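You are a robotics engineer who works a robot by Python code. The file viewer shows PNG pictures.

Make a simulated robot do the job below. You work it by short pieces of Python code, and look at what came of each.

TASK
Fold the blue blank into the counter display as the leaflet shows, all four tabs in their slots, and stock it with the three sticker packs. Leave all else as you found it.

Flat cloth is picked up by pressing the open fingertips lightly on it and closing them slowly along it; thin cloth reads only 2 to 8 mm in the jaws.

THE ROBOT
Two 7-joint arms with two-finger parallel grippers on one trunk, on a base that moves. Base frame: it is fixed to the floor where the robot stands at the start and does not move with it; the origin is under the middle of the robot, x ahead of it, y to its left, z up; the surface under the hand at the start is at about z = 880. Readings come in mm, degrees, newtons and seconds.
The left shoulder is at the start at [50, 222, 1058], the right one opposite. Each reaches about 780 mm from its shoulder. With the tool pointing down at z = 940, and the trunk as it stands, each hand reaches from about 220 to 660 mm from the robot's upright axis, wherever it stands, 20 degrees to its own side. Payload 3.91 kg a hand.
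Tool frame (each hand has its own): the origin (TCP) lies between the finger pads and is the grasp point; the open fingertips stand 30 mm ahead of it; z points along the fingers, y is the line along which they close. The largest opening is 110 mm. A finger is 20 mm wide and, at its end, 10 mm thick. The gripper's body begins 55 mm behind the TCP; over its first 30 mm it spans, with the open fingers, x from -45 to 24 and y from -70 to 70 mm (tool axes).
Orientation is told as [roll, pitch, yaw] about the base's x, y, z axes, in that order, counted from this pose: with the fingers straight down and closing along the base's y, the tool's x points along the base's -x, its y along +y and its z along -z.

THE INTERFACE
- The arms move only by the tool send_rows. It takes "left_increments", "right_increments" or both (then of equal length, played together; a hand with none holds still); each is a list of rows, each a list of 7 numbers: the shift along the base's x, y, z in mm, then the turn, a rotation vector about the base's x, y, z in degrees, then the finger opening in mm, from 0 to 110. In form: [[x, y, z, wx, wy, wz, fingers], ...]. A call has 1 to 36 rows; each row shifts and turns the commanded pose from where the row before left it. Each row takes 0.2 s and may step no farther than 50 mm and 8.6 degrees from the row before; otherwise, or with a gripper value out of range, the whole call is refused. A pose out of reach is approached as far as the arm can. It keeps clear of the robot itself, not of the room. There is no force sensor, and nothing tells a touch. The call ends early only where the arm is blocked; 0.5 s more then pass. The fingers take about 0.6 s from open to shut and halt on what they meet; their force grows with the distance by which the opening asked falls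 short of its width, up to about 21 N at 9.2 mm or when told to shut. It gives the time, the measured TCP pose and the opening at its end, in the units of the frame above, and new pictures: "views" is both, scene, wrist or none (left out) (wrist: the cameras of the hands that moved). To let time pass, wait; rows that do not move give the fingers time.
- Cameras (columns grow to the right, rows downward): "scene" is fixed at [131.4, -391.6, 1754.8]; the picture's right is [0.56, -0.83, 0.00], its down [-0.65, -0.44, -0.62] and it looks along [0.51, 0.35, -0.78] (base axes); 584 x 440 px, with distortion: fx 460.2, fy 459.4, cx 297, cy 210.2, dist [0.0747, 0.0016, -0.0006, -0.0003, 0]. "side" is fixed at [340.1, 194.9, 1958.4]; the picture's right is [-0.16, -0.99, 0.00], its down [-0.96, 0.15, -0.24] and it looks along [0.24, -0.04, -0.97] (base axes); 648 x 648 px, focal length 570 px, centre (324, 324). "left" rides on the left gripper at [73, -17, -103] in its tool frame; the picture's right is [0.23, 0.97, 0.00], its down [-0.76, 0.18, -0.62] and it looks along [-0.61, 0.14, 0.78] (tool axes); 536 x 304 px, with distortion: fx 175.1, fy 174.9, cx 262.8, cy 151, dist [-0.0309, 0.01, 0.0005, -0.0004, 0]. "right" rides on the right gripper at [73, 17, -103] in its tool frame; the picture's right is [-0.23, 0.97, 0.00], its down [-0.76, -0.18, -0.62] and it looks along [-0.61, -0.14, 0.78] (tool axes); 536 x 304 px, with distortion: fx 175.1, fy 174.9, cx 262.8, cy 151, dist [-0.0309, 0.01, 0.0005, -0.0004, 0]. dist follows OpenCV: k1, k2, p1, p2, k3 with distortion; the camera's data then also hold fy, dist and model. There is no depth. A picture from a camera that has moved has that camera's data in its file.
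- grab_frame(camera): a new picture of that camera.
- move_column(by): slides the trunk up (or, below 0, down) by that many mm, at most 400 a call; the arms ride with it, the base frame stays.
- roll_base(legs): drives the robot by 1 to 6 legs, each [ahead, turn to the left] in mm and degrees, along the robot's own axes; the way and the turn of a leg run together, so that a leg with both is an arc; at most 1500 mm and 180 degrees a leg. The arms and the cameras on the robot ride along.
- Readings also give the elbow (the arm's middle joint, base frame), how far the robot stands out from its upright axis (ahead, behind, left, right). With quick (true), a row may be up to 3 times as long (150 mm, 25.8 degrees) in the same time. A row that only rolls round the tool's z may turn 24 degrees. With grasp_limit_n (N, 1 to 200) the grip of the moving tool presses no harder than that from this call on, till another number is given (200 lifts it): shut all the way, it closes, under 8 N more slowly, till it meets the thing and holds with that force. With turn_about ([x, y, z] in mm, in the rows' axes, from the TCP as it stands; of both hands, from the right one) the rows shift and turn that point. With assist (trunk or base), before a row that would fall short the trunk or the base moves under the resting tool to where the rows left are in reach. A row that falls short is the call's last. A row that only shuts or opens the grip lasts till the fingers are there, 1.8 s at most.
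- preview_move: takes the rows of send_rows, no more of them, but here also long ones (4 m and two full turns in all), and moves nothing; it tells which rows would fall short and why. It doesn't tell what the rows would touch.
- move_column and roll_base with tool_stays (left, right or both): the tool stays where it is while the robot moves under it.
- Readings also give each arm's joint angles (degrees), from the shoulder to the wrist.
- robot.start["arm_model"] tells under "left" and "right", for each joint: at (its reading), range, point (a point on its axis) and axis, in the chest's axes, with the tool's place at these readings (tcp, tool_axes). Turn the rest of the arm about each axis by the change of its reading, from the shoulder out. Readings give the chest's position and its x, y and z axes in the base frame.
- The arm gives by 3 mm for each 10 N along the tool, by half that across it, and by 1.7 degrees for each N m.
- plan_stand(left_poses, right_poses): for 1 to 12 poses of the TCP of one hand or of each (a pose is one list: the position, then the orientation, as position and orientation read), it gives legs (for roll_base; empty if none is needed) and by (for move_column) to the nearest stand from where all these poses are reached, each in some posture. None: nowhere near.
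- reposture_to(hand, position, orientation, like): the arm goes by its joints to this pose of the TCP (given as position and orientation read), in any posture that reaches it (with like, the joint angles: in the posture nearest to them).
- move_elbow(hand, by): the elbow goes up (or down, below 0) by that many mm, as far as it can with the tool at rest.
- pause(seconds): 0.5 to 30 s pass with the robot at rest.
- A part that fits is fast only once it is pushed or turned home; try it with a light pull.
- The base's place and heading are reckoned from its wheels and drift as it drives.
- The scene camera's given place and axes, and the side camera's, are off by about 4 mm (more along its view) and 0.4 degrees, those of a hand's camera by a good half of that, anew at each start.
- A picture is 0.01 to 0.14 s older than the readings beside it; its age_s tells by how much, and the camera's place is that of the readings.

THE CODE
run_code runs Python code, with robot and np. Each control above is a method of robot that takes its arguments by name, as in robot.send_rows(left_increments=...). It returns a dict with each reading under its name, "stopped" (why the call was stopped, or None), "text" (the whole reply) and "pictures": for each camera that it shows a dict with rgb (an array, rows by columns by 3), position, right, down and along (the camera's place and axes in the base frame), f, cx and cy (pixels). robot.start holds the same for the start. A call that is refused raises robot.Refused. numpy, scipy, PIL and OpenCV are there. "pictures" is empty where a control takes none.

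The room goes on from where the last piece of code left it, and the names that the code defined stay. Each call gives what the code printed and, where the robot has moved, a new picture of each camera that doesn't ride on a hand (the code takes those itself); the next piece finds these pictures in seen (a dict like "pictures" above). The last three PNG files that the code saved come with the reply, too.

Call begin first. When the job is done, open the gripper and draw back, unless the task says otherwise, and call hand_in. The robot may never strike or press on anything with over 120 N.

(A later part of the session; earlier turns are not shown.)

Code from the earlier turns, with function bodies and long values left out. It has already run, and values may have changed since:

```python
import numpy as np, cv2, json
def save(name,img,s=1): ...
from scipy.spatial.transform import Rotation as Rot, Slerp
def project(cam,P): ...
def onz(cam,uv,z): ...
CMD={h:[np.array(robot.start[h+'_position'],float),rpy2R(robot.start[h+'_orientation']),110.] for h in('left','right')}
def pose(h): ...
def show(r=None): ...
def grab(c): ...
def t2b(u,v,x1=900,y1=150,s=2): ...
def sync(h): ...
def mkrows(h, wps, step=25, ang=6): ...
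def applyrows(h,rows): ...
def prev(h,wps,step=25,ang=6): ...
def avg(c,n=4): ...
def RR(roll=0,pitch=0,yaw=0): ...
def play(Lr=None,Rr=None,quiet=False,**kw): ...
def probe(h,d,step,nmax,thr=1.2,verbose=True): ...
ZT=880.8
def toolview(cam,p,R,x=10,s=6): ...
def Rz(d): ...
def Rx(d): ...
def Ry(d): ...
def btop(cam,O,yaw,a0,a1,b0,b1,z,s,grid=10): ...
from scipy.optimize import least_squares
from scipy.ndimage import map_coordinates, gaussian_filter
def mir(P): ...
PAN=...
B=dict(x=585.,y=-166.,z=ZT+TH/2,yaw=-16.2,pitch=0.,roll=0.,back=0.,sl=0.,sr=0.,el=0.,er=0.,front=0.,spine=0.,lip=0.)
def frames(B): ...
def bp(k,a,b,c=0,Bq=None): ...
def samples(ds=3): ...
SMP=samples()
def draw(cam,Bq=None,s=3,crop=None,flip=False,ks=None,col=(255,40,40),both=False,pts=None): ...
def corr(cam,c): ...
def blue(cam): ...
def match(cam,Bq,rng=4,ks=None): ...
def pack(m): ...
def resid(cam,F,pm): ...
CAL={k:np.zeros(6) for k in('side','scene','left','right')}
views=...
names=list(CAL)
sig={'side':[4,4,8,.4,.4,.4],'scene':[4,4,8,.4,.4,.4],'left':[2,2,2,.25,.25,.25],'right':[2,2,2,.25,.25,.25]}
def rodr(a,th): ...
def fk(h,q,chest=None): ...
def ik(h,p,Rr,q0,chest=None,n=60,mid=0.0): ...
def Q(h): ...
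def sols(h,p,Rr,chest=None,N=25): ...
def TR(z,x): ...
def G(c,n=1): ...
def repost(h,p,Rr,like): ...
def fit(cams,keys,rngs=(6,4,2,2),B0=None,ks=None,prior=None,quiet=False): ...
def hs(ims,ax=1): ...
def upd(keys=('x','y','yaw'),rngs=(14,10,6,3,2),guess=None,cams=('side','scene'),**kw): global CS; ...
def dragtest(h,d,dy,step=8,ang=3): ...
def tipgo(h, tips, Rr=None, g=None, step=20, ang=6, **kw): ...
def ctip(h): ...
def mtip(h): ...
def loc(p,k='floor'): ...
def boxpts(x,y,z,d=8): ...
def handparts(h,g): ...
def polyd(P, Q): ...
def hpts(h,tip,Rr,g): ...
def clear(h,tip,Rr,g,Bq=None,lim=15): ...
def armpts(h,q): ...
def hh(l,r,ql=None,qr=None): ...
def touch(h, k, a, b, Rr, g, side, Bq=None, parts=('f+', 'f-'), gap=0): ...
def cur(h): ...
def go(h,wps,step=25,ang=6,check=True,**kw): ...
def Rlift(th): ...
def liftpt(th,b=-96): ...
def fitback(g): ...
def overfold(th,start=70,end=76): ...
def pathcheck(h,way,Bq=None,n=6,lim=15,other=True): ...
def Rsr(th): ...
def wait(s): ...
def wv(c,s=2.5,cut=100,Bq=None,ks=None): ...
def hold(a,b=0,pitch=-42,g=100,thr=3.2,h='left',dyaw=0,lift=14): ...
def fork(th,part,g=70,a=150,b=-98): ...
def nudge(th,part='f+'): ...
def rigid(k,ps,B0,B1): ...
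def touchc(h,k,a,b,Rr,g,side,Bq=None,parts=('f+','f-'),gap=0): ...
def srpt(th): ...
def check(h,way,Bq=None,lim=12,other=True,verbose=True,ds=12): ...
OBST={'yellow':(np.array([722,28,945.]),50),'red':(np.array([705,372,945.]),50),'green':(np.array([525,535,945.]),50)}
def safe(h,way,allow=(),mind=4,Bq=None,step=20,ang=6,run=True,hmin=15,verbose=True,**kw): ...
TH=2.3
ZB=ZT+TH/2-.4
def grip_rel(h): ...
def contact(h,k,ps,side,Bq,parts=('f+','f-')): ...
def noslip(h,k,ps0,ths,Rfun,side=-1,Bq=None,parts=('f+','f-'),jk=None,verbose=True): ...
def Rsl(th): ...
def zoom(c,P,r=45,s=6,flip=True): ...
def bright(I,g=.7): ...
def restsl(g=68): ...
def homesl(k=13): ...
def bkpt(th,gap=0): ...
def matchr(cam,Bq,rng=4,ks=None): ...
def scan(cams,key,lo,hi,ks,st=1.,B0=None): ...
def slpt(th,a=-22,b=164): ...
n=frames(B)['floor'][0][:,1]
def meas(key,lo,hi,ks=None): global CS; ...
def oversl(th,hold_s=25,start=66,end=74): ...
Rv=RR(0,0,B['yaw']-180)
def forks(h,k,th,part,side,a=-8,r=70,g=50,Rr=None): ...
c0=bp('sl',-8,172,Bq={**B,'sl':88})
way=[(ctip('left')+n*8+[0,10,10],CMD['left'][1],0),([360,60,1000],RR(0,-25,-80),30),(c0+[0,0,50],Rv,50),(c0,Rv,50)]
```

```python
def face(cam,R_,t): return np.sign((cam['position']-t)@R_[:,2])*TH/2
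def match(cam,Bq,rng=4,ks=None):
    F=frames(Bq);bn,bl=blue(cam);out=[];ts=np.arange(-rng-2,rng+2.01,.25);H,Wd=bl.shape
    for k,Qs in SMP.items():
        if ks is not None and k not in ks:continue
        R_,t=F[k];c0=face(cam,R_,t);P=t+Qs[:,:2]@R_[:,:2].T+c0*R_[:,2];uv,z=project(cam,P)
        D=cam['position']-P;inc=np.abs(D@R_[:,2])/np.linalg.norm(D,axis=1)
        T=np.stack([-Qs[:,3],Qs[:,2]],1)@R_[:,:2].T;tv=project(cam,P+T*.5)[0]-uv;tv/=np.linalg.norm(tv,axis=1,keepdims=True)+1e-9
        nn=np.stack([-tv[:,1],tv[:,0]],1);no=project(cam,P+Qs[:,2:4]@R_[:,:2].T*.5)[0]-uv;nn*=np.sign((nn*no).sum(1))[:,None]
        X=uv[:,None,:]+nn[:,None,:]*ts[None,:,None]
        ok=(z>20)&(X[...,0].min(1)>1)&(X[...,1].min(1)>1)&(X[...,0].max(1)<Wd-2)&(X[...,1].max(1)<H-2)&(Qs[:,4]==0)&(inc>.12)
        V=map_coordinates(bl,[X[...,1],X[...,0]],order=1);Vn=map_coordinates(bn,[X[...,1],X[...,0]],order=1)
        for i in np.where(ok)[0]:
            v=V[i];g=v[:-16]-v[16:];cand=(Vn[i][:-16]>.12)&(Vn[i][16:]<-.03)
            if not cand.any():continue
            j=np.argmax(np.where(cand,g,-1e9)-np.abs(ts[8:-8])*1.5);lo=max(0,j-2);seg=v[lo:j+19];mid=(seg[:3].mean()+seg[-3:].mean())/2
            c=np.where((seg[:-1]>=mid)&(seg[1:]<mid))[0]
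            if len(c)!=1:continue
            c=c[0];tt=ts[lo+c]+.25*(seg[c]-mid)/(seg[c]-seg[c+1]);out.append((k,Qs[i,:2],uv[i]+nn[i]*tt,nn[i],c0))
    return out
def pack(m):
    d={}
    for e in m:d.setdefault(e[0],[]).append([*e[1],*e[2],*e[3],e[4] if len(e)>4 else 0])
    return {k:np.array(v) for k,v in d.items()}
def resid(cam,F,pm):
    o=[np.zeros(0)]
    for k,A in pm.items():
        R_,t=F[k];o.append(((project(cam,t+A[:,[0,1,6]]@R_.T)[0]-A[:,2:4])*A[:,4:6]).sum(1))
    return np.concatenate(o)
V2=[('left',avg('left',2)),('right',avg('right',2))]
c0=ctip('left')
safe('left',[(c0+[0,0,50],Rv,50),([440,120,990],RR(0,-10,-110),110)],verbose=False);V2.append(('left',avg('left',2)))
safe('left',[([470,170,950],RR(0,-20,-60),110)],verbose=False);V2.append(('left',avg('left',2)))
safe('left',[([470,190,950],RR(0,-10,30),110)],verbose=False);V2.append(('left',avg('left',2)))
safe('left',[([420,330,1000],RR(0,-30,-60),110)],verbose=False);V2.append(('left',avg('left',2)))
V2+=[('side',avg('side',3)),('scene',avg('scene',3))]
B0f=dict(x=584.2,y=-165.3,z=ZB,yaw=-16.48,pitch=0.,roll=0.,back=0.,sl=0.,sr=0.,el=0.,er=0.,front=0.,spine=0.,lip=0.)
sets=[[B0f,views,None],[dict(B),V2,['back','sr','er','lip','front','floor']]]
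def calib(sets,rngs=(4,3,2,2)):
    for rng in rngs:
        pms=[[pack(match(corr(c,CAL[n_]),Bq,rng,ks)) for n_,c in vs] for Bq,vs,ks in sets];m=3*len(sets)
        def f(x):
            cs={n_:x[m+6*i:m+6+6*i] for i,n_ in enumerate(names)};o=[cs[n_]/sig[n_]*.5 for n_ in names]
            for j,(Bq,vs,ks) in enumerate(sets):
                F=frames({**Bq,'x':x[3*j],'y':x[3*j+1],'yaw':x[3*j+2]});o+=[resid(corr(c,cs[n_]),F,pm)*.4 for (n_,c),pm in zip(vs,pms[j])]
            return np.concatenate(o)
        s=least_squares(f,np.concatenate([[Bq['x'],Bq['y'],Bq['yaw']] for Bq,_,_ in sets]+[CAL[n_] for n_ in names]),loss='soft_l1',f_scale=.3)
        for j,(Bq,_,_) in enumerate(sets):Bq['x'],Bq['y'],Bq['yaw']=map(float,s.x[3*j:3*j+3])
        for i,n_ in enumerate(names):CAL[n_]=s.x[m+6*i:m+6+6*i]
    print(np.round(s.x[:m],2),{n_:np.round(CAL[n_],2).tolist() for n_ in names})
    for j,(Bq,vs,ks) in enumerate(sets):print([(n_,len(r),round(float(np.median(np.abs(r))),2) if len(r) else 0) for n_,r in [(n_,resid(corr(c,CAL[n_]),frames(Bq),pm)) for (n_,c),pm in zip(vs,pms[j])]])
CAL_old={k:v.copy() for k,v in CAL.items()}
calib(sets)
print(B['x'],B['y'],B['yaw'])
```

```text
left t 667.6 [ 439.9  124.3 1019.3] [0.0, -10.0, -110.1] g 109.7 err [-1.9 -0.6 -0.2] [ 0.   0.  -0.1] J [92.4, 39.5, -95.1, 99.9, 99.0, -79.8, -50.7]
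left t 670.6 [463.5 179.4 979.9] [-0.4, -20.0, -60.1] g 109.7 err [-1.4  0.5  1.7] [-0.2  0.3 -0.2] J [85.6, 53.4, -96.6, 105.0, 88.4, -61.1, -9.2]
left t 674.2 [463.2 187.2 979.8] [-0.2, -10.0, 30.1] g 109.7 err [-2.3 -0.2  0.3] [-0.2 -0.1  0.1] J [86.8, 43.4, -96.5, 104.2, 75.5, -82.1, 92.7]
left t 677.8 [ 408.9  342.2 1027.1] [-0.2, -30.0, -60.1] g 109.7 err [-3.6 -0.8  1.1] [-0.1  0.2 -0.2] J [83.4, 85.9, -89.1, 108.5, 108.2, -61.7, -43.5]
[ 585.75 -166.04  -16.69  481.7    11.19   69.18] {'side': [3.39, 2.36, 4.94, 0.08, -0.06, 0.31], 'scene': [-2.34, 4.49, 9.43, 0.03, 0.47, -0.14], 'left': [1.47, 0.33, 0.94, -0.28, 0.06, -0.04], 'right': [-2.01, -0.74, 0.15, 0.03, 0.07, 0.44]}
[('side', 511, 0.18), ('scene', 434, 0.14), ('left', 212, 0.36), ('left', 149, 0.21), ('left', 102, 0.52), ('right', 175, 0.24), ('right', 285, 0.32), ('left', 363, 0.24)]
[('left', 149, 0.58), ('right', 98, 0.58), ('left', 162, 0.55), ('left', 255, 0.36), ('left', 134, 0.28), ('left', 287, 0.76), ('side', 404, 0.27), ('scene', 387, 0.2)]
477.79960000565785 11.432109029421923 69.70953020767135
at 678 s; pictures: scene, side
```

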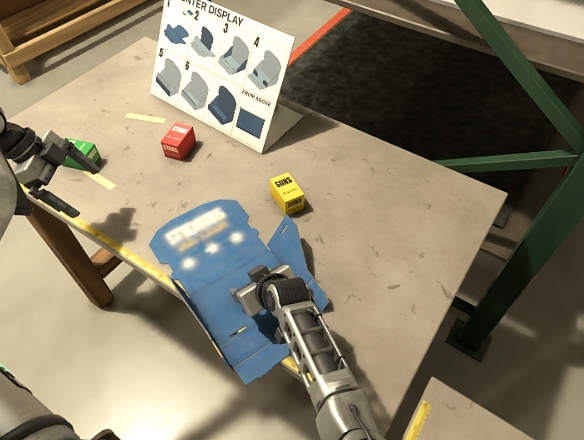

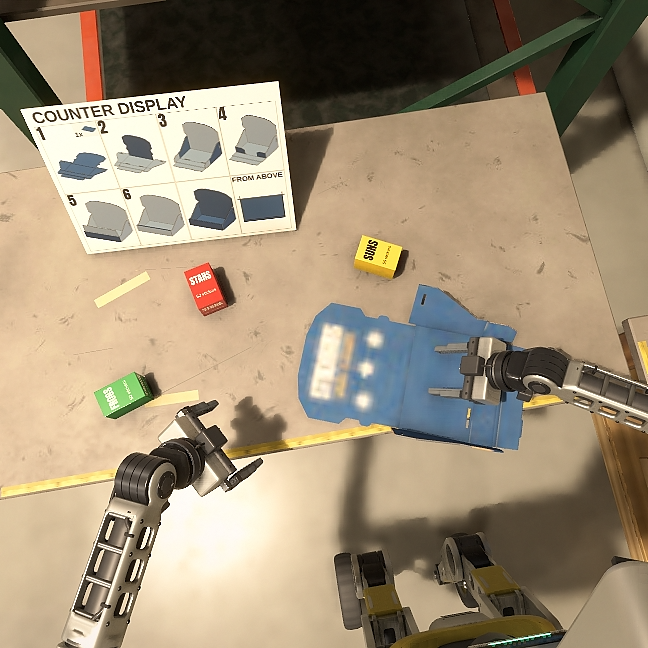

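```python
sets=[[dict(sets[0][0]),views[:2],None],[dict(sets[0][0]),views[2:],None],sets[1]]
calib(sets,rngs=(3,2,2))
for k in('x','y','yaw'):B[k]=sets[2][0][k]
XE=float(onz(corr(V2[-2][1],CAL['side']),[[560,401.5]],ZT)[0][0]);print('edge',XE);XE=381.
meas('sl',70,90);meas('sr',45,65)
def srpt(th,a=-22,r=62):
    Rr=RR(0,np.interp(th,[50,90,120],[-52,-45,-40]),B['yaw']+np.interp(th,[50,90,120],[50,45,40]));return (touch('right','sr',a,-102-r,Rr,0,-1,{**B,'sr':th}),Rr,0)
RL=RR(0,-35,B['yaw']-180);tl=touch('left','floor',-35,22,RL,70,1);print(tl,clear('left',tl,RL,70,lim=30))
ql,e,m=ik('left',tl-RL[:,2]*30,RL,Q('left'),mid=.2);print(ql.round(),e,m)
qr=Q('right')
for th in(50,60,75,90,105,118):
    ps=srpt(th);Bq={**B,'sr':th};qr,e,m=ik('right',ps[0]-ps[1][:,2]*30,ps[1],qr,mid=.2)
    print(th,np.round(ps[0]),np.round(Rot.from_matrix(np.eye(3)).apply(frames(Bq)['sr'][0].T@(contact('right','sr',ps,-1,Bq)[0]-frames(Bq)['sr'][1]))),clear('right',*ps,Bq),qr.round(),round(e,1),round(m),'hh',hh((tl,RL,70),ps,ql,qr),{k:v for k,v in clear('left',tl,RL,70,Bq,lim=25).items() if 'sr' in k})
```

```text
[ 586.48 -165.7   -16.67  585.71 -165.88  -16.64  481.89   11.29   69.24] {'side': [3.73, 3.96, 5.11, 0.17, -0.09, 0.23], 'scene': [-2.21, 3.44, 9.69, 0.0, 0.45, -0.21], 'left': [1.54, 0.31, 0.86, -0.27, 0.08, -0.08], 'right': [-1.82, -0.76, 0.13, 0.02, 0.07, 0.4]}
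[('side', 511, 0.17), ('scene', 433, 0.13)]
[('left', 211, 0.36), ('left', 149, 0.2), ('left', 102, 0.55), ('right', 175, 0.24), ('right', 285, 0.31), ('left', 364, 0.24)]
[('left', 148, 0.56), ('right', 97, 0.6), ('left', 163, 0.56), ('left', 255, 0.35), ('left', 133, 0.22), ('left', 285, 0.77), ('side', 404, 0.25), ('scene', 388, 0.21)]
edge 387.70206159964505
sl 78.6 n 41
sr 55.2 n 10
[448.91243552 -13.63901663 888.43576436] {'f+:floor': 0.1, 'f+:back': 22.0, 'f+:table': 1.9, 'f-:floor': 0.1, 'f-:back': 22.0, 'f-:table': 1.9, 'body:sl': 23.4}
[ 66.  23. -82.  76. 101. -67. -67.] 2.1838811886394268e-13 45.99115609780014
50 [617. -64. 920.] [ -26. -164.   -1.] {'f+:sr': 0.1, 'f-:sr': 5.1} [  73.    9.  -71.   19.  118.  -96. -110.] 80.6 17 hh 106 {}
60 [610. -61. 928.] [ -25. -165.   -1.] {'f+:sr': 0.2, 'f-:sr': 5.9} [  74.    8.  -69.   19.  115.  -95. -109.] 66.8 17 hh 96 {}
75 [597. -56. 938.] [ -25. -168.   -1.] {'f+:sr': 0.2, 'f-:sr': 6.8} [  74.    7.  -68.   19.  112.  -94. -106.] 45.0 17 hh 79 {}
90 [582. -50. 944.] [ -24. -171.   -1.] {'f+:sr': 0.1, 'f-:sr': 7.2} [  74.    6.  -66.   19.  107.  -93. -104.] 22.2 17 hh 62 {}
105 [565. -44. 944.] [ -23. -174.   -1.] {'f+:sr': 0.1, 'f-:sr': 7.3} [  74.    4.  -64.   19.  103.  -91. -101.] 0.0 17 hh 45 {}
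118 [550. -38. 941.] [ -23. -176.   -1.] {'f+:sr': 0.1, 'f-:sr': 6.9} [ 70.  13. -66.  41. 103. -85. -88.] 0.0 30 hh 36 {'body:sr': 9.2}
at 678 s; pictures: none, as the robot has not moved
```

```python
OBST['yellow']=(np.array([724,28,945.]),50)
t=ctip('right');Rh=CMD['right'][1]
safe('right',[(t+[0,0,12],Rh,70)],allow=('f+:','f-:'),verbose=False)
Rg=RR(0,0,B['yaw']);c0=bp('sl',-6,102+60,Bq={**B,'sl':85})
safe('right',[(t+[0,-20,80],RR(0,-30,B['yaw']),70),(c0+[10,-10,75],Rg,50),(c0+[0,0,45],Rg,50),(c0,Rg,50)])
c1=bp('sl',-6,102+60,Bq={**B,'sl':90});c1[2]=c0[2]
tipgo('right',[(c1,Rg,30),(c1,Rg,12)],step=4,quiet=True);tipgo('right',[(c1,Rg,0)]);play(None,[[0]*7]*2)
B['sl']=90
upd(keys=('x','y','yaw','sr'),rngs=(4,3,2),ks=['back','sr','er','lip','front'])
print(np.round(loc(mtip('right')),1))
save('a.png',hs([draw(CS[c],crop='auto',s=3) for c in('side','scene')]))
```

```text
right t 678.3 [475.2 -57.7 920.2] [0.4, -41.7, 69.6] g 70.3 err [ 0.2  2.2 -0.5] [-0.2  0.4 -0. ] J [63.0, 41.2, -84.4, 97.1, 81.9, -40.3, -20.2]
  right 0 [482. -61. 966.] {} ik 0.0 mg 43 hh 332 [73, 41, -81, 101, 83, -61, -12]
  right 1 [ 389.   34. 1016.] {} ik 0.0 mg 29 hh 198 [96, 9, -94, 95, 96, -86, 16]
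  right 2 [379.  44. 986.] {} ik 0.0 mg 30 hh 190 [94, 7, -98, 95, 94, -82, 18]
  right 3 [379.  44. 941.] {'f+:sl': 10.9} ik 0.0 mg 30 hh 185 [89, 7, -101, 94, 88, -79, 18]
right t 682.1 [380.7  45.5 969.6] [-0.1, 0.4, 69.2] g 50.3 err [ 1.2  1.8 -1.7] [-0.4  0.  -0. ] J [83.3, 7.0, -95.3, 93.3, 83.0, -84.7, 17.8]
right t 683.6 [383.4  43.4 970.1] [-0.1, 0.3, 68.7] g 2.6 err [-1.   1.6 -1.2] [-0.3  0.  -0.5] J [83.3, 7.3, -95.2, 92.8, 83.0, -84.6, 17.5]
right t 684.1 [383.4  43.4 970.1] [-0.1, 0.3, 68.7] g 2.6 err [-1.   1.6 -1.2] [-0.3  0.  -0.5] J [83.3, 7.3, -95.2, 92.9, 83.0, -84.6, 17.5]
{'x': 480.8, 'y': 10.3, 'yaw': 68.5, 'sr': 53.2} [(351, 0.16), (200, 0.23)]
[ -5.  102.7  58.6]
at 684 s; pictures: scene, side, a.png
```

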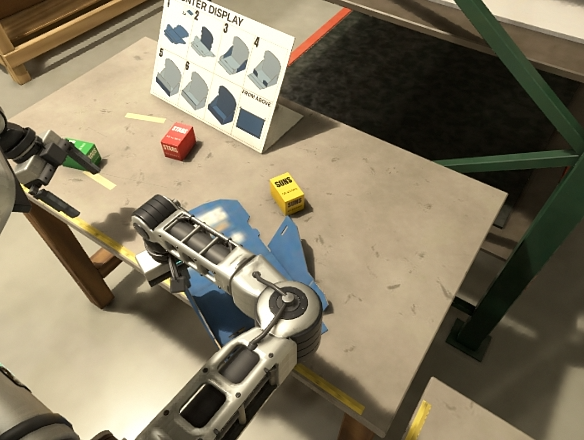

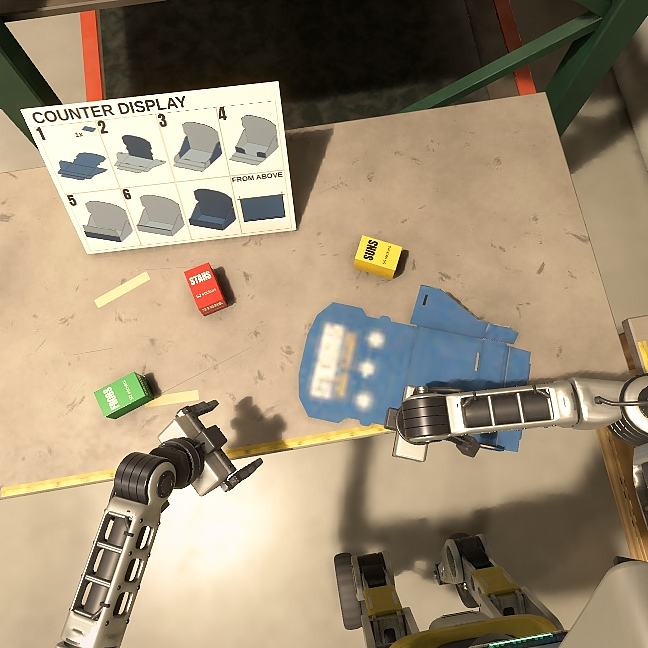

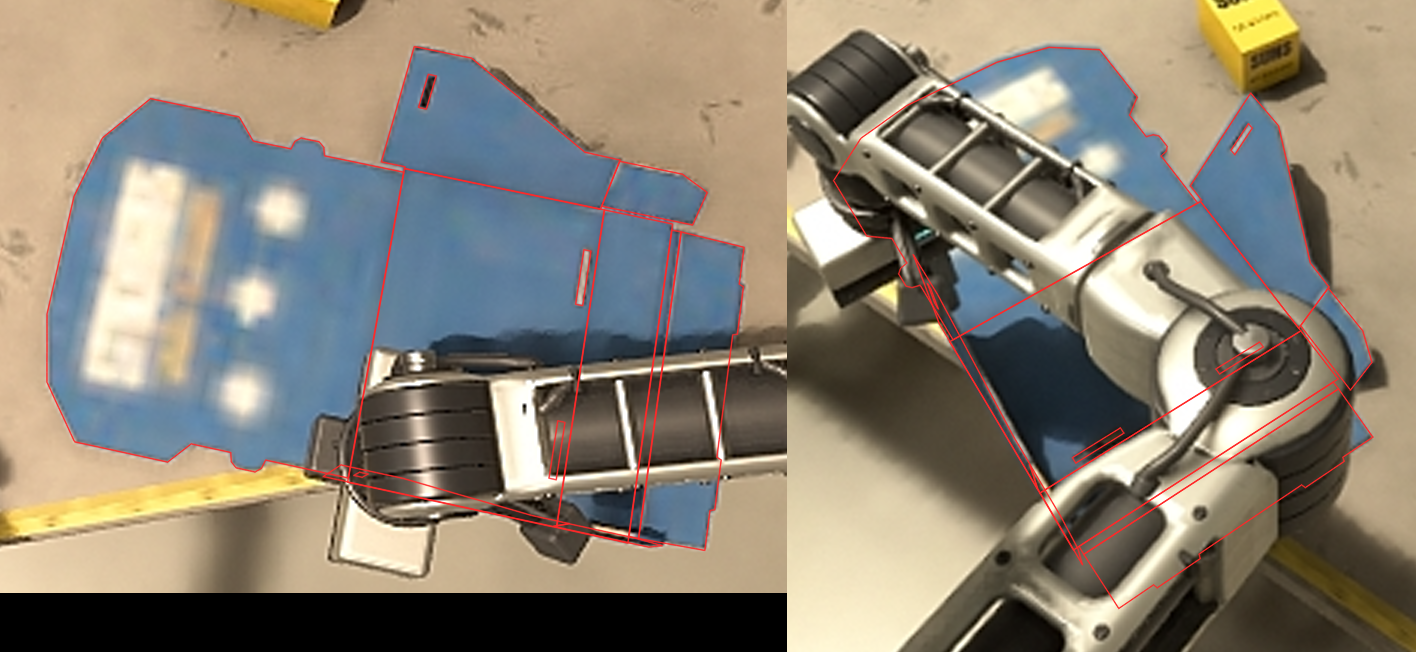

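```python
YP=np.array([(676,4),(711,74),(757,52),(722,-18)],float)
def foot(Bq):
    F=frames(Bq);P=np.vstack([F[k][1]+SMP[k][:,:2]@F[k][0][:,:2].T for k in PAN]);return polyd(YP,P[:,:2]).min(),P[:,0].min()
def carry(h,poses,dz=0,n=1):
    Ba=dict(B);t0,R0c,g=cur(h);Ra,ta=frames(Ba)['floor'];out=[]
    for x,y,yaw,*z in poses:
        Rb,tb=frames({**Ba,'x':x,'y':y,'yaw':yaw})['floor'];M=Rb@Ra.T;out.append((tb+M@(t0-ta)+[0,0,z[0] if z else dz],M@R0c,g))
    return out
ys=np.arange(68.5,-72.1,-4.0);ys[-1]=-72
ps=[(np.interp(-y,[-68.5,-45,25,72],[480.8,452,452,478]),np.interp(-y,[-68.5,-45,25,72],[10.3,-60,-60,-20]),y) for y in ys]
print([round(foot({**B,'x':x,'y':y,'yaw':w})[0]) for x,y,w in ps])
way=carry('right',ps,dz=2)
check('right',way[::5]+way[-1:],Bq={**B,'z':0})
assert min(foot({**B,'x':x,'y':y,'yaw':w})[0] for x,y,w in ps)>15
tipgo('right',way[:18],step=12,ang=4.1)
upd(keys=('x','y','yaw'),guess=dict(zip(('x','y','yaw'),ps[17])),rngs=(8,4,3,2),ks=['back','sr','er','lip','front'])
tipgo('right',way[18:],step=12,ang=4.1)
upd(keys=('x','y','yaw','sr'),guess=dict(zip(('x','y','yaw'),ps[-1])),rngs=(8,4,3,2),ks=['back','sr','er','lip','front'])
save('a.png',hs([draw(CS[c],crop='auto',s=3) for c in('side','scene')]))
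```

```text
[57, 65, 54, 42, 30, 23, 26, 23, 23, 24, 25, 26, 28, 28, 28, 27, 25, 25, 23, 23, 25, 28, 30, 37, 44, 52, 58, 64, 69, 73, 78, 84, 87, 87, 88, 90]
  right 0 [384.  42. 943.] {} ik 0.0 mg 30 hh 186 [85, 7, -97, 93, 85, -83, 17]
  right 1 [377.  13. 943.] {} ik 0.0 mg 32 hh 189 [86, 13, -98, 100, 85, -82, 38]
  right 2 [398.  26. 943.] {} ik 0.0 mg 33 hh 186 [87, 10, -98, 93, 86, -81, 54]
  right 3 [431.  39. 943.] {} ik 0.0 mg 29 hh 188 [86, 6, -97, 82, 87, -82, 68]
  right 4 [466.  40. 943.] {} ik 0.0 mg 26 hh 189 [86, 3, -97, 72, 88, -82, 80]
  right 5 [503.  35. 943.] {} ik 0.0 mg 23 hh 191 [85, 0, -95, 61, 88, -83, 92]
  right 6 [542.  30. 943.] {} ik 0.0 mg 18 hh 196 [84, -5, -93, 45, 88, -84, 101]
  right 7 [572.  17. 943.] {} ik 0.0 mg 12 hh 228 [83, -11, -91, 28, 86, -84, 110]
  right 8 [572.  17. 943.] {} ik 0.0 mg 12 hh 251 [83, -11, -90, 28, 85, -85, 110]
right t 688.3 [445.6  42.4 972.1] [0.2, 0.0, 0.7] g 2.6 err [ 0.4  1.2 -1.2] [ 0.2  0.  -0.5] J [81.3, 5.1, -90.9, 78.3, 81.9, -86.5, 72.9]
{'x': 451.8, 'y': -59.2, 'yaw': 0.4} [(327, 0.41), (161, 0.96)]
right t 692.5 [572.3  18.7 973.9] [0.0, 0.2, -71.8] g 2.6 err [-0.2  1.8  0.6] [ 0.2  0.1 -0.5] J [82.2, -11.2, -83.5, 27.2, 79.6, -86.8, 110.1]
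{'x': 479.2, 'y': -16.9, 'yaw': -71.4, 'sr': 51.1} [(306, 0.39), (282, 0.36)]
at 692 s; pictures: scene, side, a.png
```

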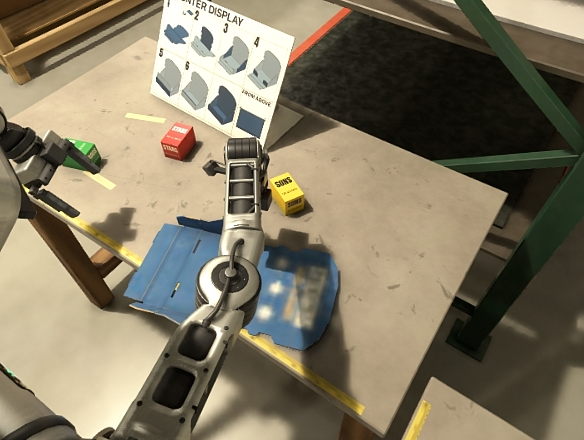

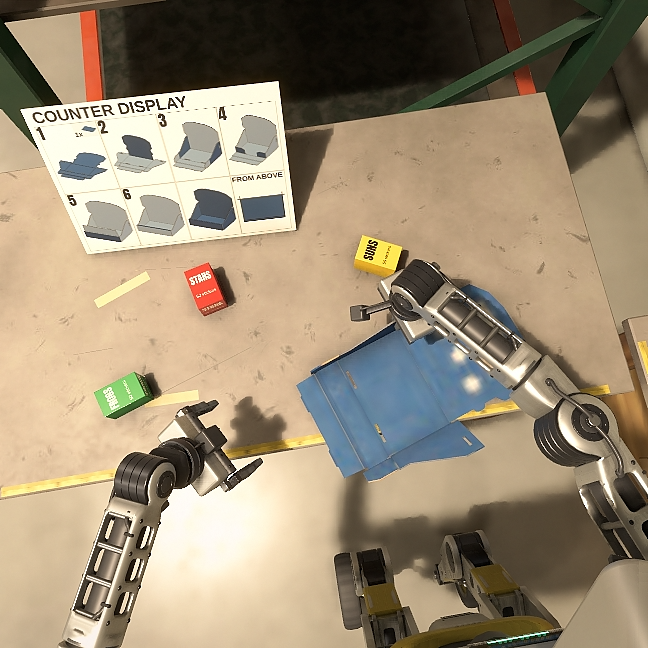

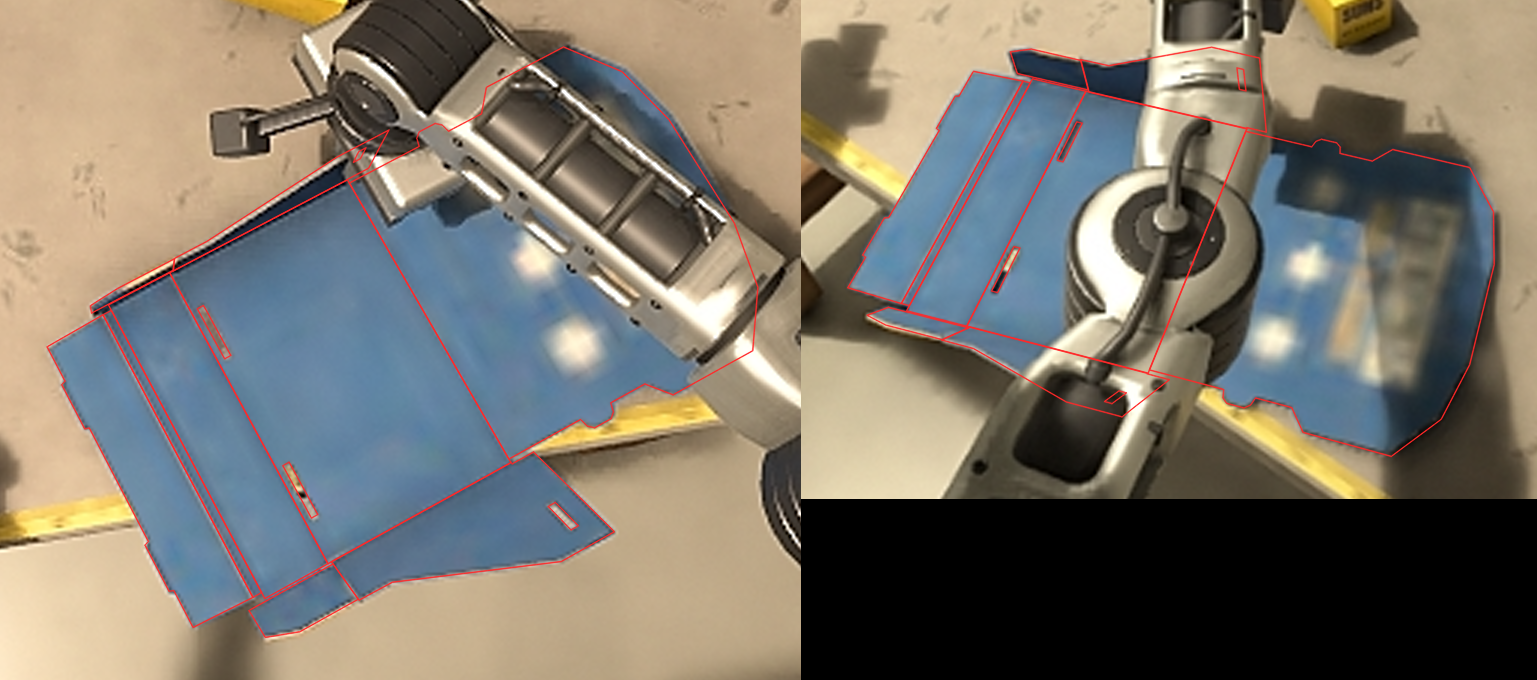

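```python
t,Rg,_=cur('right')
tipgo('right',[(t+[0,0,-3.5],Rg,0)],quiet=True);tipgo('right',[(t+[0,0,-3.5],Rg,36)],quiet=True)
B['sl']=89
safe('right',[(t+[-2,-1,45],Rg,36),([480,-100,1020],RR(0,-5,-20),20),([380,-150,990],RR(0,-25,50),0)],allow=('f+:sl','f-:sl'))
upd(keys=('x','y','yaw','sr'),rngs=(4,3,2),ks=['back','sr','er','lip','front']);meas('sl',75,95)
RL=RR(0,-42,B['yaw']);tl=touch('left','floor',-48,8,RL,70,1)
safe('left',[(tl+[-30,90,120],RR(0,-35,B['yaw']),70),(tl+[0,0,40],RL,70),(tl+[0,0,4],RL,70)],allow=('f+:floor','f-:floor','f+:table','f-:table'))
probe('left',[0,0,-1],1.5,8,thr=3.2,verbose=False);print(np.round(mtip('left')-ctip('left'),1))
upd(keys=('x','y','yaw','sr'),rngs=(4,3,2),ks=['back','sr','er','lip','front'])
def srpt(th,a=-22,b=-164):
    Rr=RR(0,np.interp(th,[50,70,90,120],[-58,-52,-52,-42]),B['yaw']+128);Bq={**B,'sr':th};return (touchc('right','sr',a,b,Rr,0,-1,Bq),Rr,0)
qr=Q('right')
for th in(48,55,70,90,105,118):
    ps=srpt(th);Bq={**B,'sr':th};qr,e,m=ik('right',ps[0]-ps[1][:,2]*30,ps[1],qr,mid=.2)
    print(th,np.round(ps[0]),clear('right',*ps,Bq),qr.round(),round(e,1),round(m),'hh',hh(cur('left'),ps,Q('left'),qr),{k:v for k,v in clear('left',*cur('left'),Bq,lim=25).items() if 'sr' in k or 'er' in k or 'sl' in k})
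```

```text
right 0 [570.  16. 988.] {'f+:sl': 10.9} ik 0.0 mg 14 hh 251 [88, -8, -86, 34, 85, -91, 113]
  right 1 [ 480. -100. 1020.] {} ik 0.0 mg 20 hh 254 [99, 28, -98, 93, 93, -85, 85]
  right 2 [ 380. -150.  990.] {} ik 0.0 mg 11 hh 339 [85, 64, -91, 133, 76, -64, 21]
right t 699.1 [ 371.7 -159.1 1016.1] [0.0, -24.6, 49.9] g 0.0 err [-0.2  0.6 -1.1] [-0.3  0.3 -0.1] J [82.3, 63.7, -88.2, 132.4, 75.6, -65.3, 20.6]
{'x': 478.6, 'y': -17.1, 'yaw': -71.9, 'sr': 52.8} [(388, 0.35), (288, 0.4)]
sl 89.6 n 14
  left 0 [ 441.  121. 1009.] {} ik 0.0 mg 29 hh 217 [75, 58, -77, 114, 94, -60, -20]
  left 1 [471.  31. 929.] {} ik 0.0 mg 31 hh 162 [62, 42, -77, 102, 81, -47, -18]
  left 2 [471.  31. 893.] {'f+:floor': 4.1, 'f+:table': 5.9, 'f-:floor': 4.1, 'f-:table': 5.9} ik 0.0 mg 43 hh 167 [57, 40, -77, 99, 79, -45, -22]
left t 703.5 [463.6  48.2 915.4] [-0.3, -41.8, -72.2] g 70.0 err [-1.4 -1.9 -0.3] [ 0.1  0.3 -0.5] J [69.8, 40.8, -94.2, 98.7, 85.3, -35.0, -19.7]
[-2.   0.4  3.2]
{'x': 478.7, 'y': -17.2, 'yaw': -71.9, 'sr': 52.7} [(344, 0.36), (258, 0.42)]
48 [323. -40. 918.] {'f+:sr': 4.7, 'f-:sr': 0.2} [ 38.  60. -85. 137.   4. -32.  47.] 0.0 7 hh 109 {}
55 [329. -38. 923.] {'f+:sr': 5.2, 'f-:sr': 0.2} [ 38.  59. -82. 137.  11. -35.  42.] 0.0 7 hh 103 {}
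70 [342. -34. 932.] {'f+:sr': 5.9, 'f-:sr': 0.1} [ 43.  56. -80. 137.  23. -42.  36.] 0.0 7 hh 89 {}
90 [362. -28. 936.] {'f+:sr': 6.3, 'f-:sr': 0.1} [ 44.  53. -77. 134.  29. -43.  32.] 0.0 10 hh 72 {}
105 [377. -23. 934.] {'f+:sr': 6.1, 'f-:sr': 0.2} [ 48.  49. -76. 131.  37. -50.  28.] 0.0 13 hh 63 {}
118 [389. -20. 930.] {'f+:sr': 5.6, 'f-:sr': 0.2} [ 50.  45. -75. 127.  42. -55.  26.] 0.0 17 hh 54 {}
at 706 s; pictures: scene, side
```

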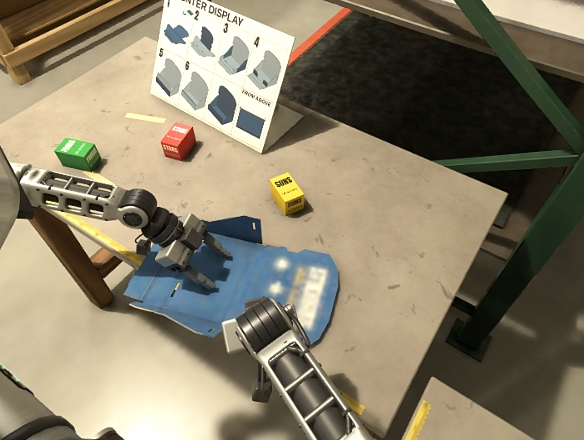

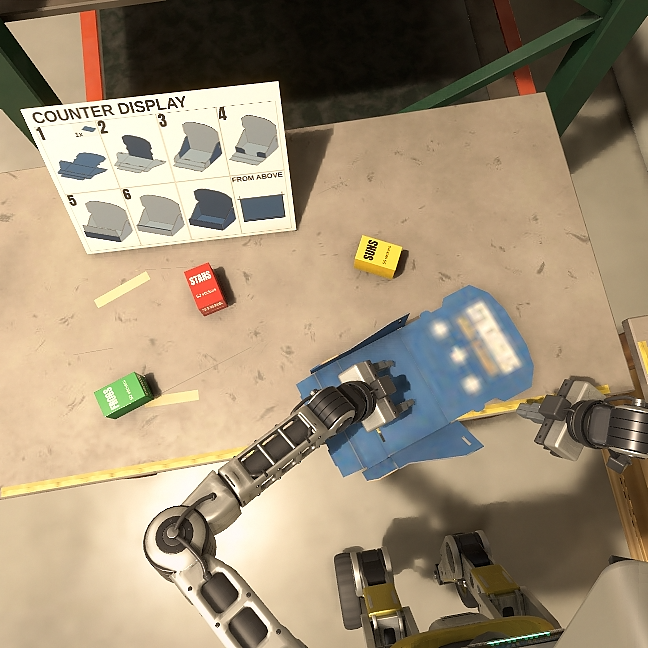

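```python
n=-frames(B)['floor'][0][:,1];s0=srpt(47)
safe('right',[([320,-120,930],RR(0,-45,58),0),(s0[0]+n*12+[0,-30,-8],s0[1],0),(s0[0]+n*3,s0[1],0)],allow=('f-:sr','f+:sr'),step=15)
tipgo('right',[srpt(a) for a in list(np.arange(50,111,6))],step=6,quiet=True)
a=meas('sr',98,120)
th=110+(115-a);print(th)
tipgo('right',[srpt(th)],step=3,quiet=True);meas('sr',105,122);print('err',np.round(mtip('right')-ctip('right'),1))
A1=hs([draw(CS[c],crop='auto',s=3) for c in('side','scene')])
wait(30)
tipgo('right',[srpt(a) for a in list(np.arange(th-6,79,-6))+[76]],step=6,quiet=True)
meas('sr',78,100);save('a.png',hs([A1,hs([draw(CS[c],crop='auto',s=3) for c in('side','scene')])],0))
```

```text
right 0 [ 320. -120.  930.] {} ik 0.0 mg 3 hh 162 [53, 76, -89, 141, 42, -33, 21]
  right 1 [311. -74. 910.] {} ik 0.0 mg 3 hh 140 [29, 68, -79, 138, 3, -25, 44]
  right 2 [320. -41. 918.] {'f-:sr': 8.7} ik 0.0 mg 6 hh 113 [32, 60, -79, 138, 7, -33, 42]
right t 709.0 [307.4 -61.  933.5] [0.6, -57.6, 55.5] g 0.0 err [ 1.8  1.2 -0. ] [-0.2  0.5 -0.1] J [38.2, 60.3, -85.5, 137.3, 3.9, -32.4, 47.5]
sr 110.4 n 74
114.64364078254266
sr 114.0 n 76
err [-0.2 -0.1  0.3]
sr 89.6 n 57
at 747 s; pictures: scene, side, a.png
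```

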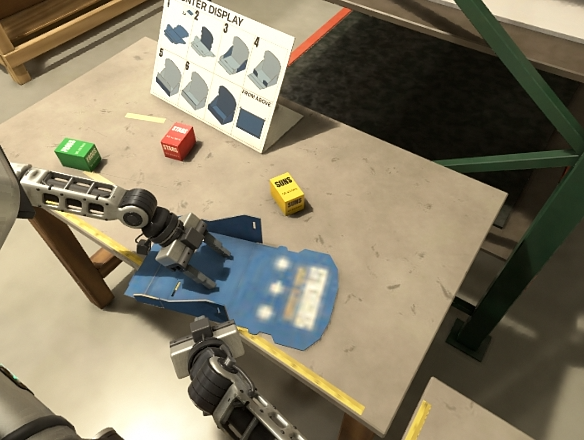

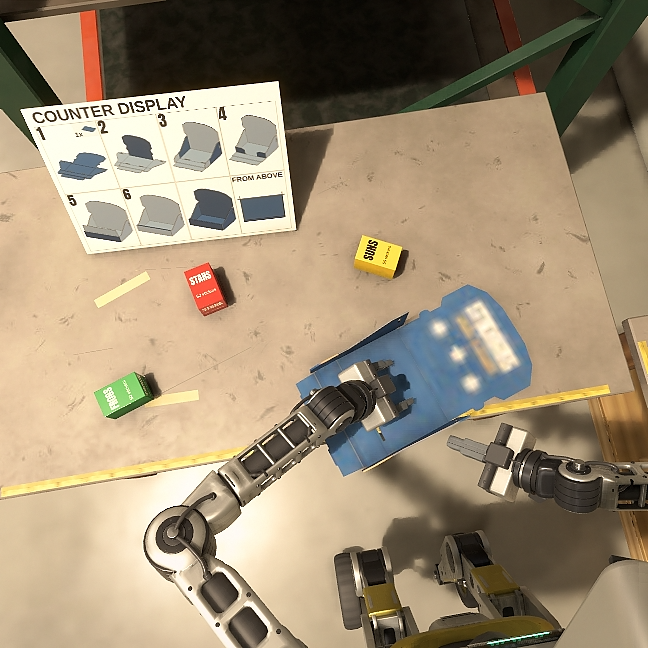

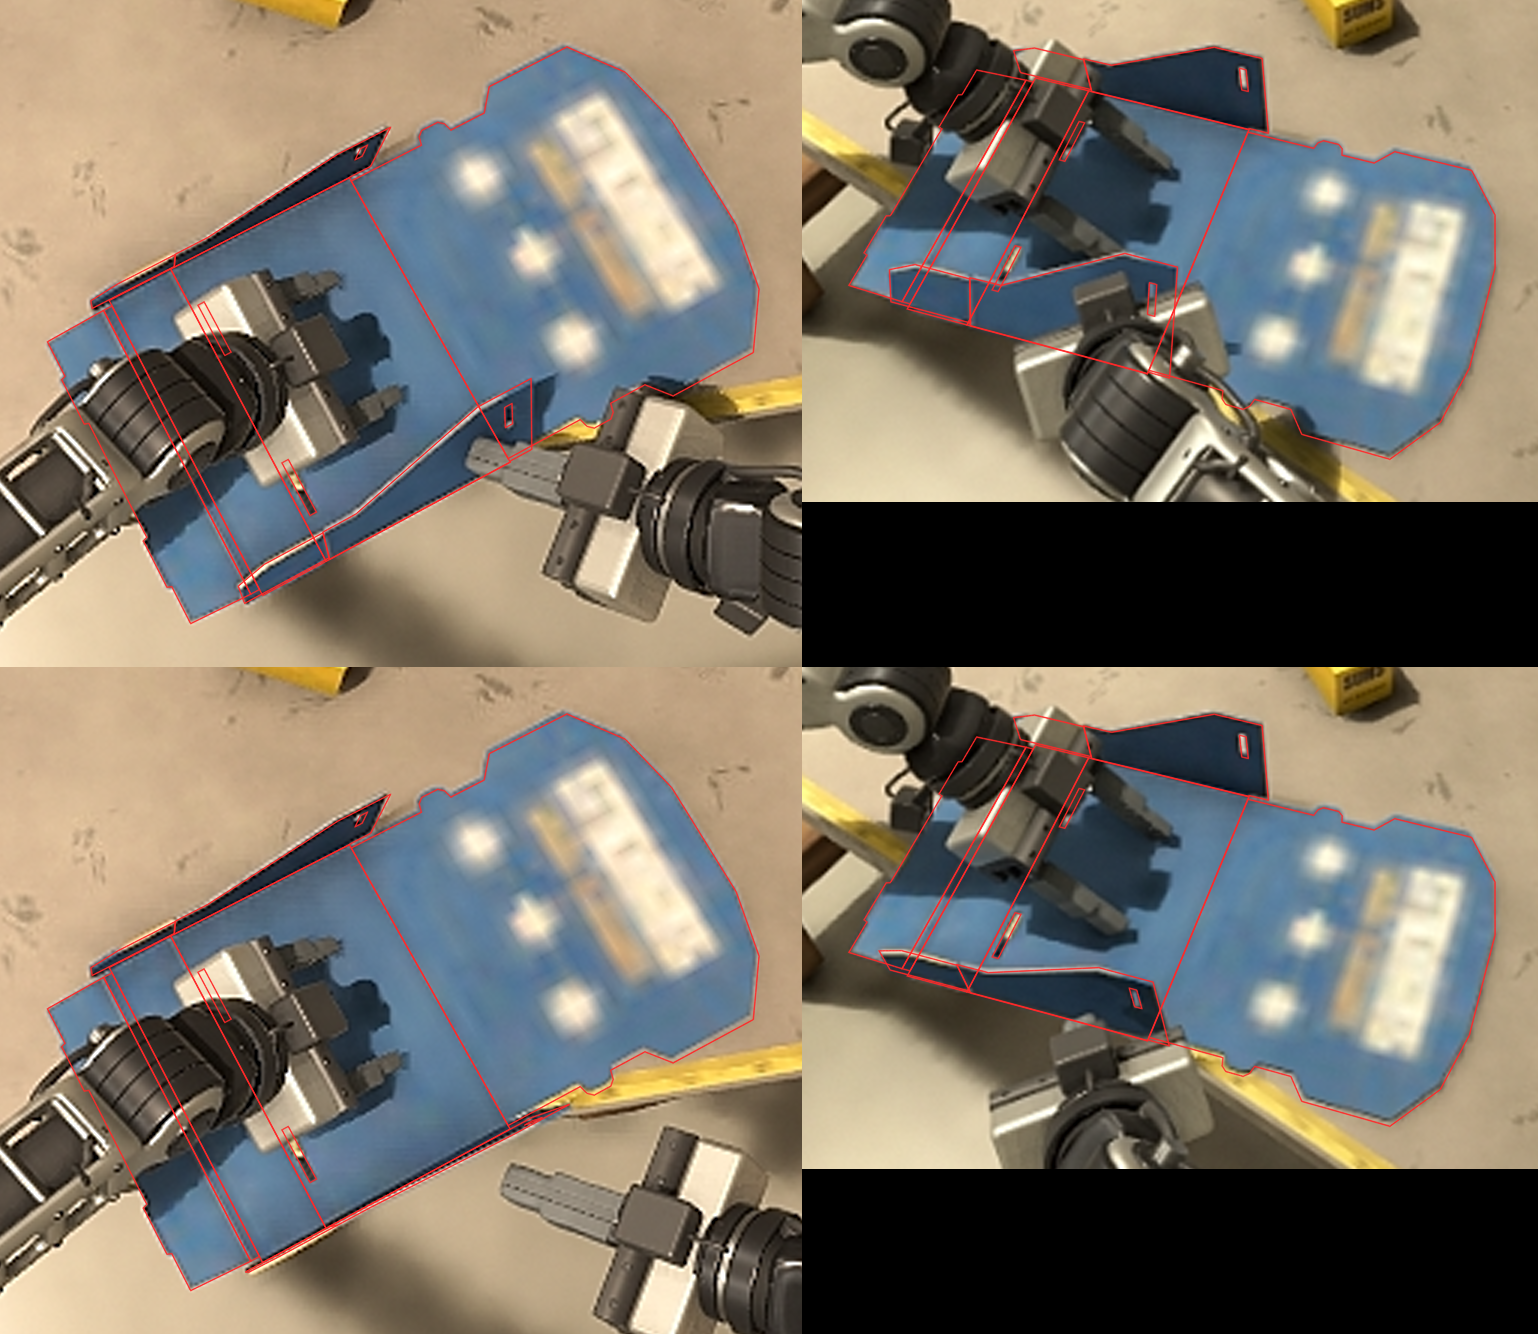

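```python
Rg=RR(0,0,B['yaw']+90+90-180+0)
Rg=RR(0,0,B['yaw']+180);c0=bp('sr',-6,-162)
t,Rh,_=cur('right')
safe('right',[(t+n*8+[0,-10,10],Rh,0),([345,-60,1000],RR(0,-25,75),30),(c0+[0,0,55],Rg,44),(c0,Rg,44)])
t,Rh,g=cur('left')
safe('left',[(t+[0,0,12],Rh,g)],allow=('f+:','f-:'),verbose=False)
safe('left',[(t+[0,30,80],Rh,g),([470,150,1010],RR(0,-30,-50),0)],verbose=False)
tipgo('right',[(c0,Rg,12)],quiet=True);tipgo('right',[(c0,Rg,0)]);play(None,[[0]*7]*2)
KF=['back','lip','front']
upd(keys=('x','y','yaw'),rngs=(4,3,2),ks=KF)
ps=[(np.interp(s,[0,1],[B['x'],459]),np.interp(s,[0,1],[B['y'],-25]),np.interp(s,[0,1],[B['yaw'],-90])) for s in np.linspace(0,1,7)[1:]]
way=carry('right',ps,dz=1.5);check('right',way[-1:],Bq={**B,'z':0})
tipgo('right',way,step=8,ang=3.1)
tipgo('right',[ctip('right')+[0,0,-2]],quiet=True)
upd(keys=('x','y','yaw'),guess=dict(zip(('x','y','yaw'),ps[-1])),rngs=(6,4,3,2),ks=KF);meas('sl',75,95)
save('a.png',hs([draw(CS[c],crop='auto',s=3) for c in('side','scene')]))
```

```text
right 0 [340. -45. 944.] {} ik 0.0 mg 5 hh 88 [51, 59, -87, 139, 24, -40, 40]
  right 1 [ 345.  -60. 1000.] {} ik 0.0 mg 5 hh 90 [81, 48, -85, 131, 82, -68, 7]
  right 2 [379. -43. 997.] {} ik 0.0 mg 17 hh 59 [94, 24, -95, 108, 93, -85, -24]
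  right 3 [379. -43. 942.] {} ik 0.0 mg 32 hh 47 [90, 24, -101, 107, 86, -80, -24]
right t 750.8 [379.1 -43.1 971.1] [0.1, 0.3, 108.1] g 43.8 err [-0.4  0.2 -0.4] [-0.3  0.   0. ] J [87.3, 23.5, -99.1, 106.9, 84.5, -81.3, -24.0]
left t 751.5 [465.2  48.9 919.1] [-0.1, -41.7, -72.1] g 70.0 err [ 0.2 -1.2 -1.1] [ 0.3  0.2 -0.3] J [69.6, 40.9, -93.9, 98.8, 85.1, -35.2, -19.6]
left t 753.8 [ 458.5  160.4 1034.2] [0.1, -30.0, -49.9] g 0.1 err [-1.9 -1.1 -1.8] [ 0.1 -0.1  0.1] J [84.9, 58.0, -88.5, 115.1, 82.2, -58.7, 8.3]
right t 755.0 [379.5 -43.2 971.3] [0.0, 0.3, 108.1] g 2.6 err [ 0.   0.1 -0.2] [-0.3 -0.1  0. ] J [87.4, 23.5, -99.1, 107.0, 84.5, -81.3, -24.0]
right t 755.5 [379.5 -43.2 971.3] [0.0, 0.3, 108.1] g 2.6 err [ 0.   0.1 -0.2] [-0.3 -0.1  0. ] J [87.4, 23.5, -99.1, 107.0, 84.5, -81.3, -24.0]
{'x': 479.5, 'y': -17.8, 'yaw': -71.9} [(201, 0.12), (257, 0.32)]
  right 0 [356. -18. 943.] {} ik 0.0 mg 34 hh 81 [88, 19, -99, 109, 85, -81, 0]
right t 757.1 [358.4 -17.1 972.2] [0.1, 0.7, 89.6] g 2.6 err [ 2.4  1.1 -0.8] [-0.7  0.1 -0.4] J [86.3, 18.9, -97.9, 108.2, 83.9, -83.1, 0.3]
{'x': 459.5, 'y': -24.7, 'yaw': -90.2} [(198, 0.22), (156, 0.27)]
sl 89.1 n 9
at 758 s; pictures: scene, side, a.png
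```

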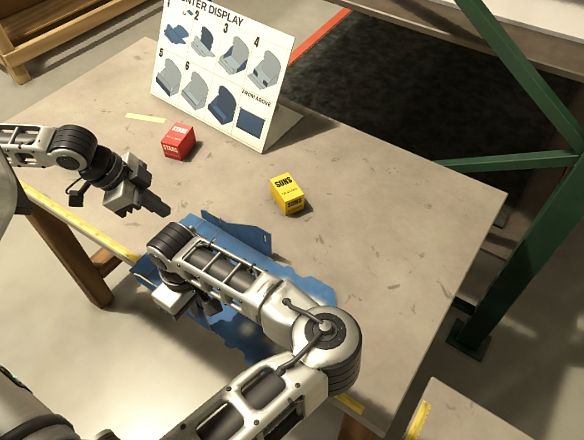

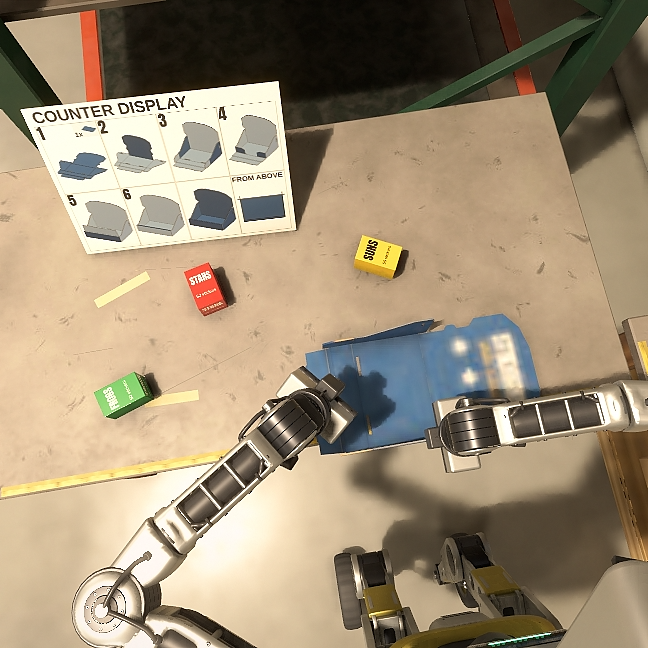

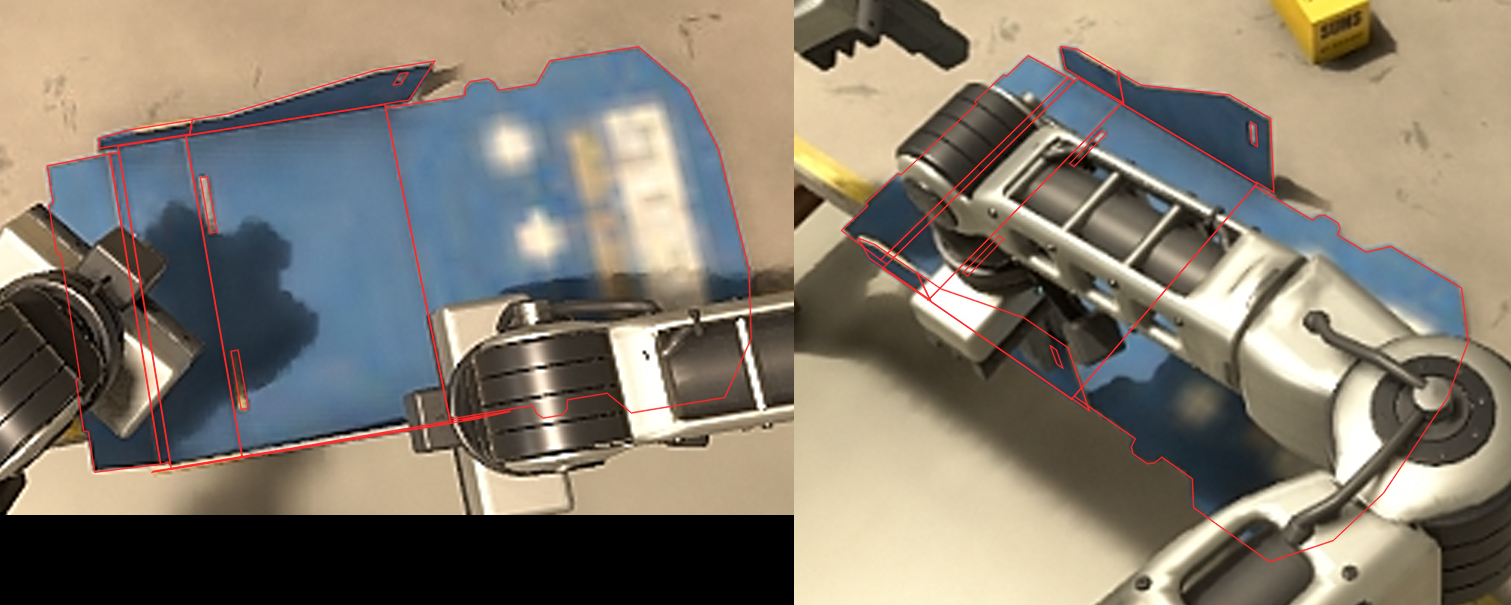

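```python
Ri=RR(0,-30,-55)
def sli(th,gap=0): return (touchc('left','sl',-28,166,Ri,0,1,{**B,'sl':th},gap=gap),Ri,0)
s0=sli(90,10)
safe('left',[(s0[0]+[-20,40,60],Ri,0),s0])
print(clear('left',*sli(75),{**B,'sl':75}))
tipgo('left',[sli(th) for th in(88,82,75)],step=5,quiet=True)
upd(keys=('sl',),guess=dict(sl=76),rngs=(5,3,2),ks=['sl','el'])
tipgo('left',[sli(90,5)],step=5,quiet=True);wait(1)
upd(keys=('sl',),guess=dict(sl=79),rngs=(5,3,2),ks=['sl','el'])
RL=RR(0,-42,B['yaw']);tl=touch('left','floor',-52,0,RL,100,1)
safe('left',[(s0[0]+[-30,30,40],Ri,0),(tl+[10,25,50],RL,70),(tl+[0,0,25],RL,100),(tl+[0,0,4],RL,100)],allow=('f+:floor','f-:floor','f+:table','f-:table'))
probe('left',[0,0,-1],1.5,8,thr=3.2,verbose=False);print(np.round(mtip('left')-ctip('left'),1))
t,Rg,_=cur('right');tipgo('right',[(t,Rg,40)],quiet=True)
ps=forks('right','sr',75,'f-',1,a=-6,r=66,g=40,Rr=Rg);print(np.round(ps[0]-t),clear('right',*ps,{**B,'sr':75}))
```

```text
left 0 [ 517.   44. 1001.] {} ik 0.0 mg 31 hh 21 [80, 36, -83, 98, 79, -62, 8]
  left 1 [537.   4. 941.] {'f+:sl': 11.1} ik 0.0 mg 48 hh 9 [73, 26, -83, 87, 72, -58, 6]
Traceback (most recent call last):
  File "code78", line 5, in <module>
    safe('left',[(s0[0]+[-20,40,60],Ri,0),s0])
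    ~~~~^^^^^^^^^^^^^^^^^^^^^^^^^^^^^^^^^^^^^^
  File "code51", line 23, in safe
    if bad or hm<hmin: raise RuntimeError(f'unsafe {bad} hh {hm}')
                       ^^^^^^^^^^^^^^^^^^^^^^^^^^^^^^^^^^^^^^^^^^^
RuntimeError: unsafe {} hh 9
at 758 s; pictures: none, as the robot has not moved
```

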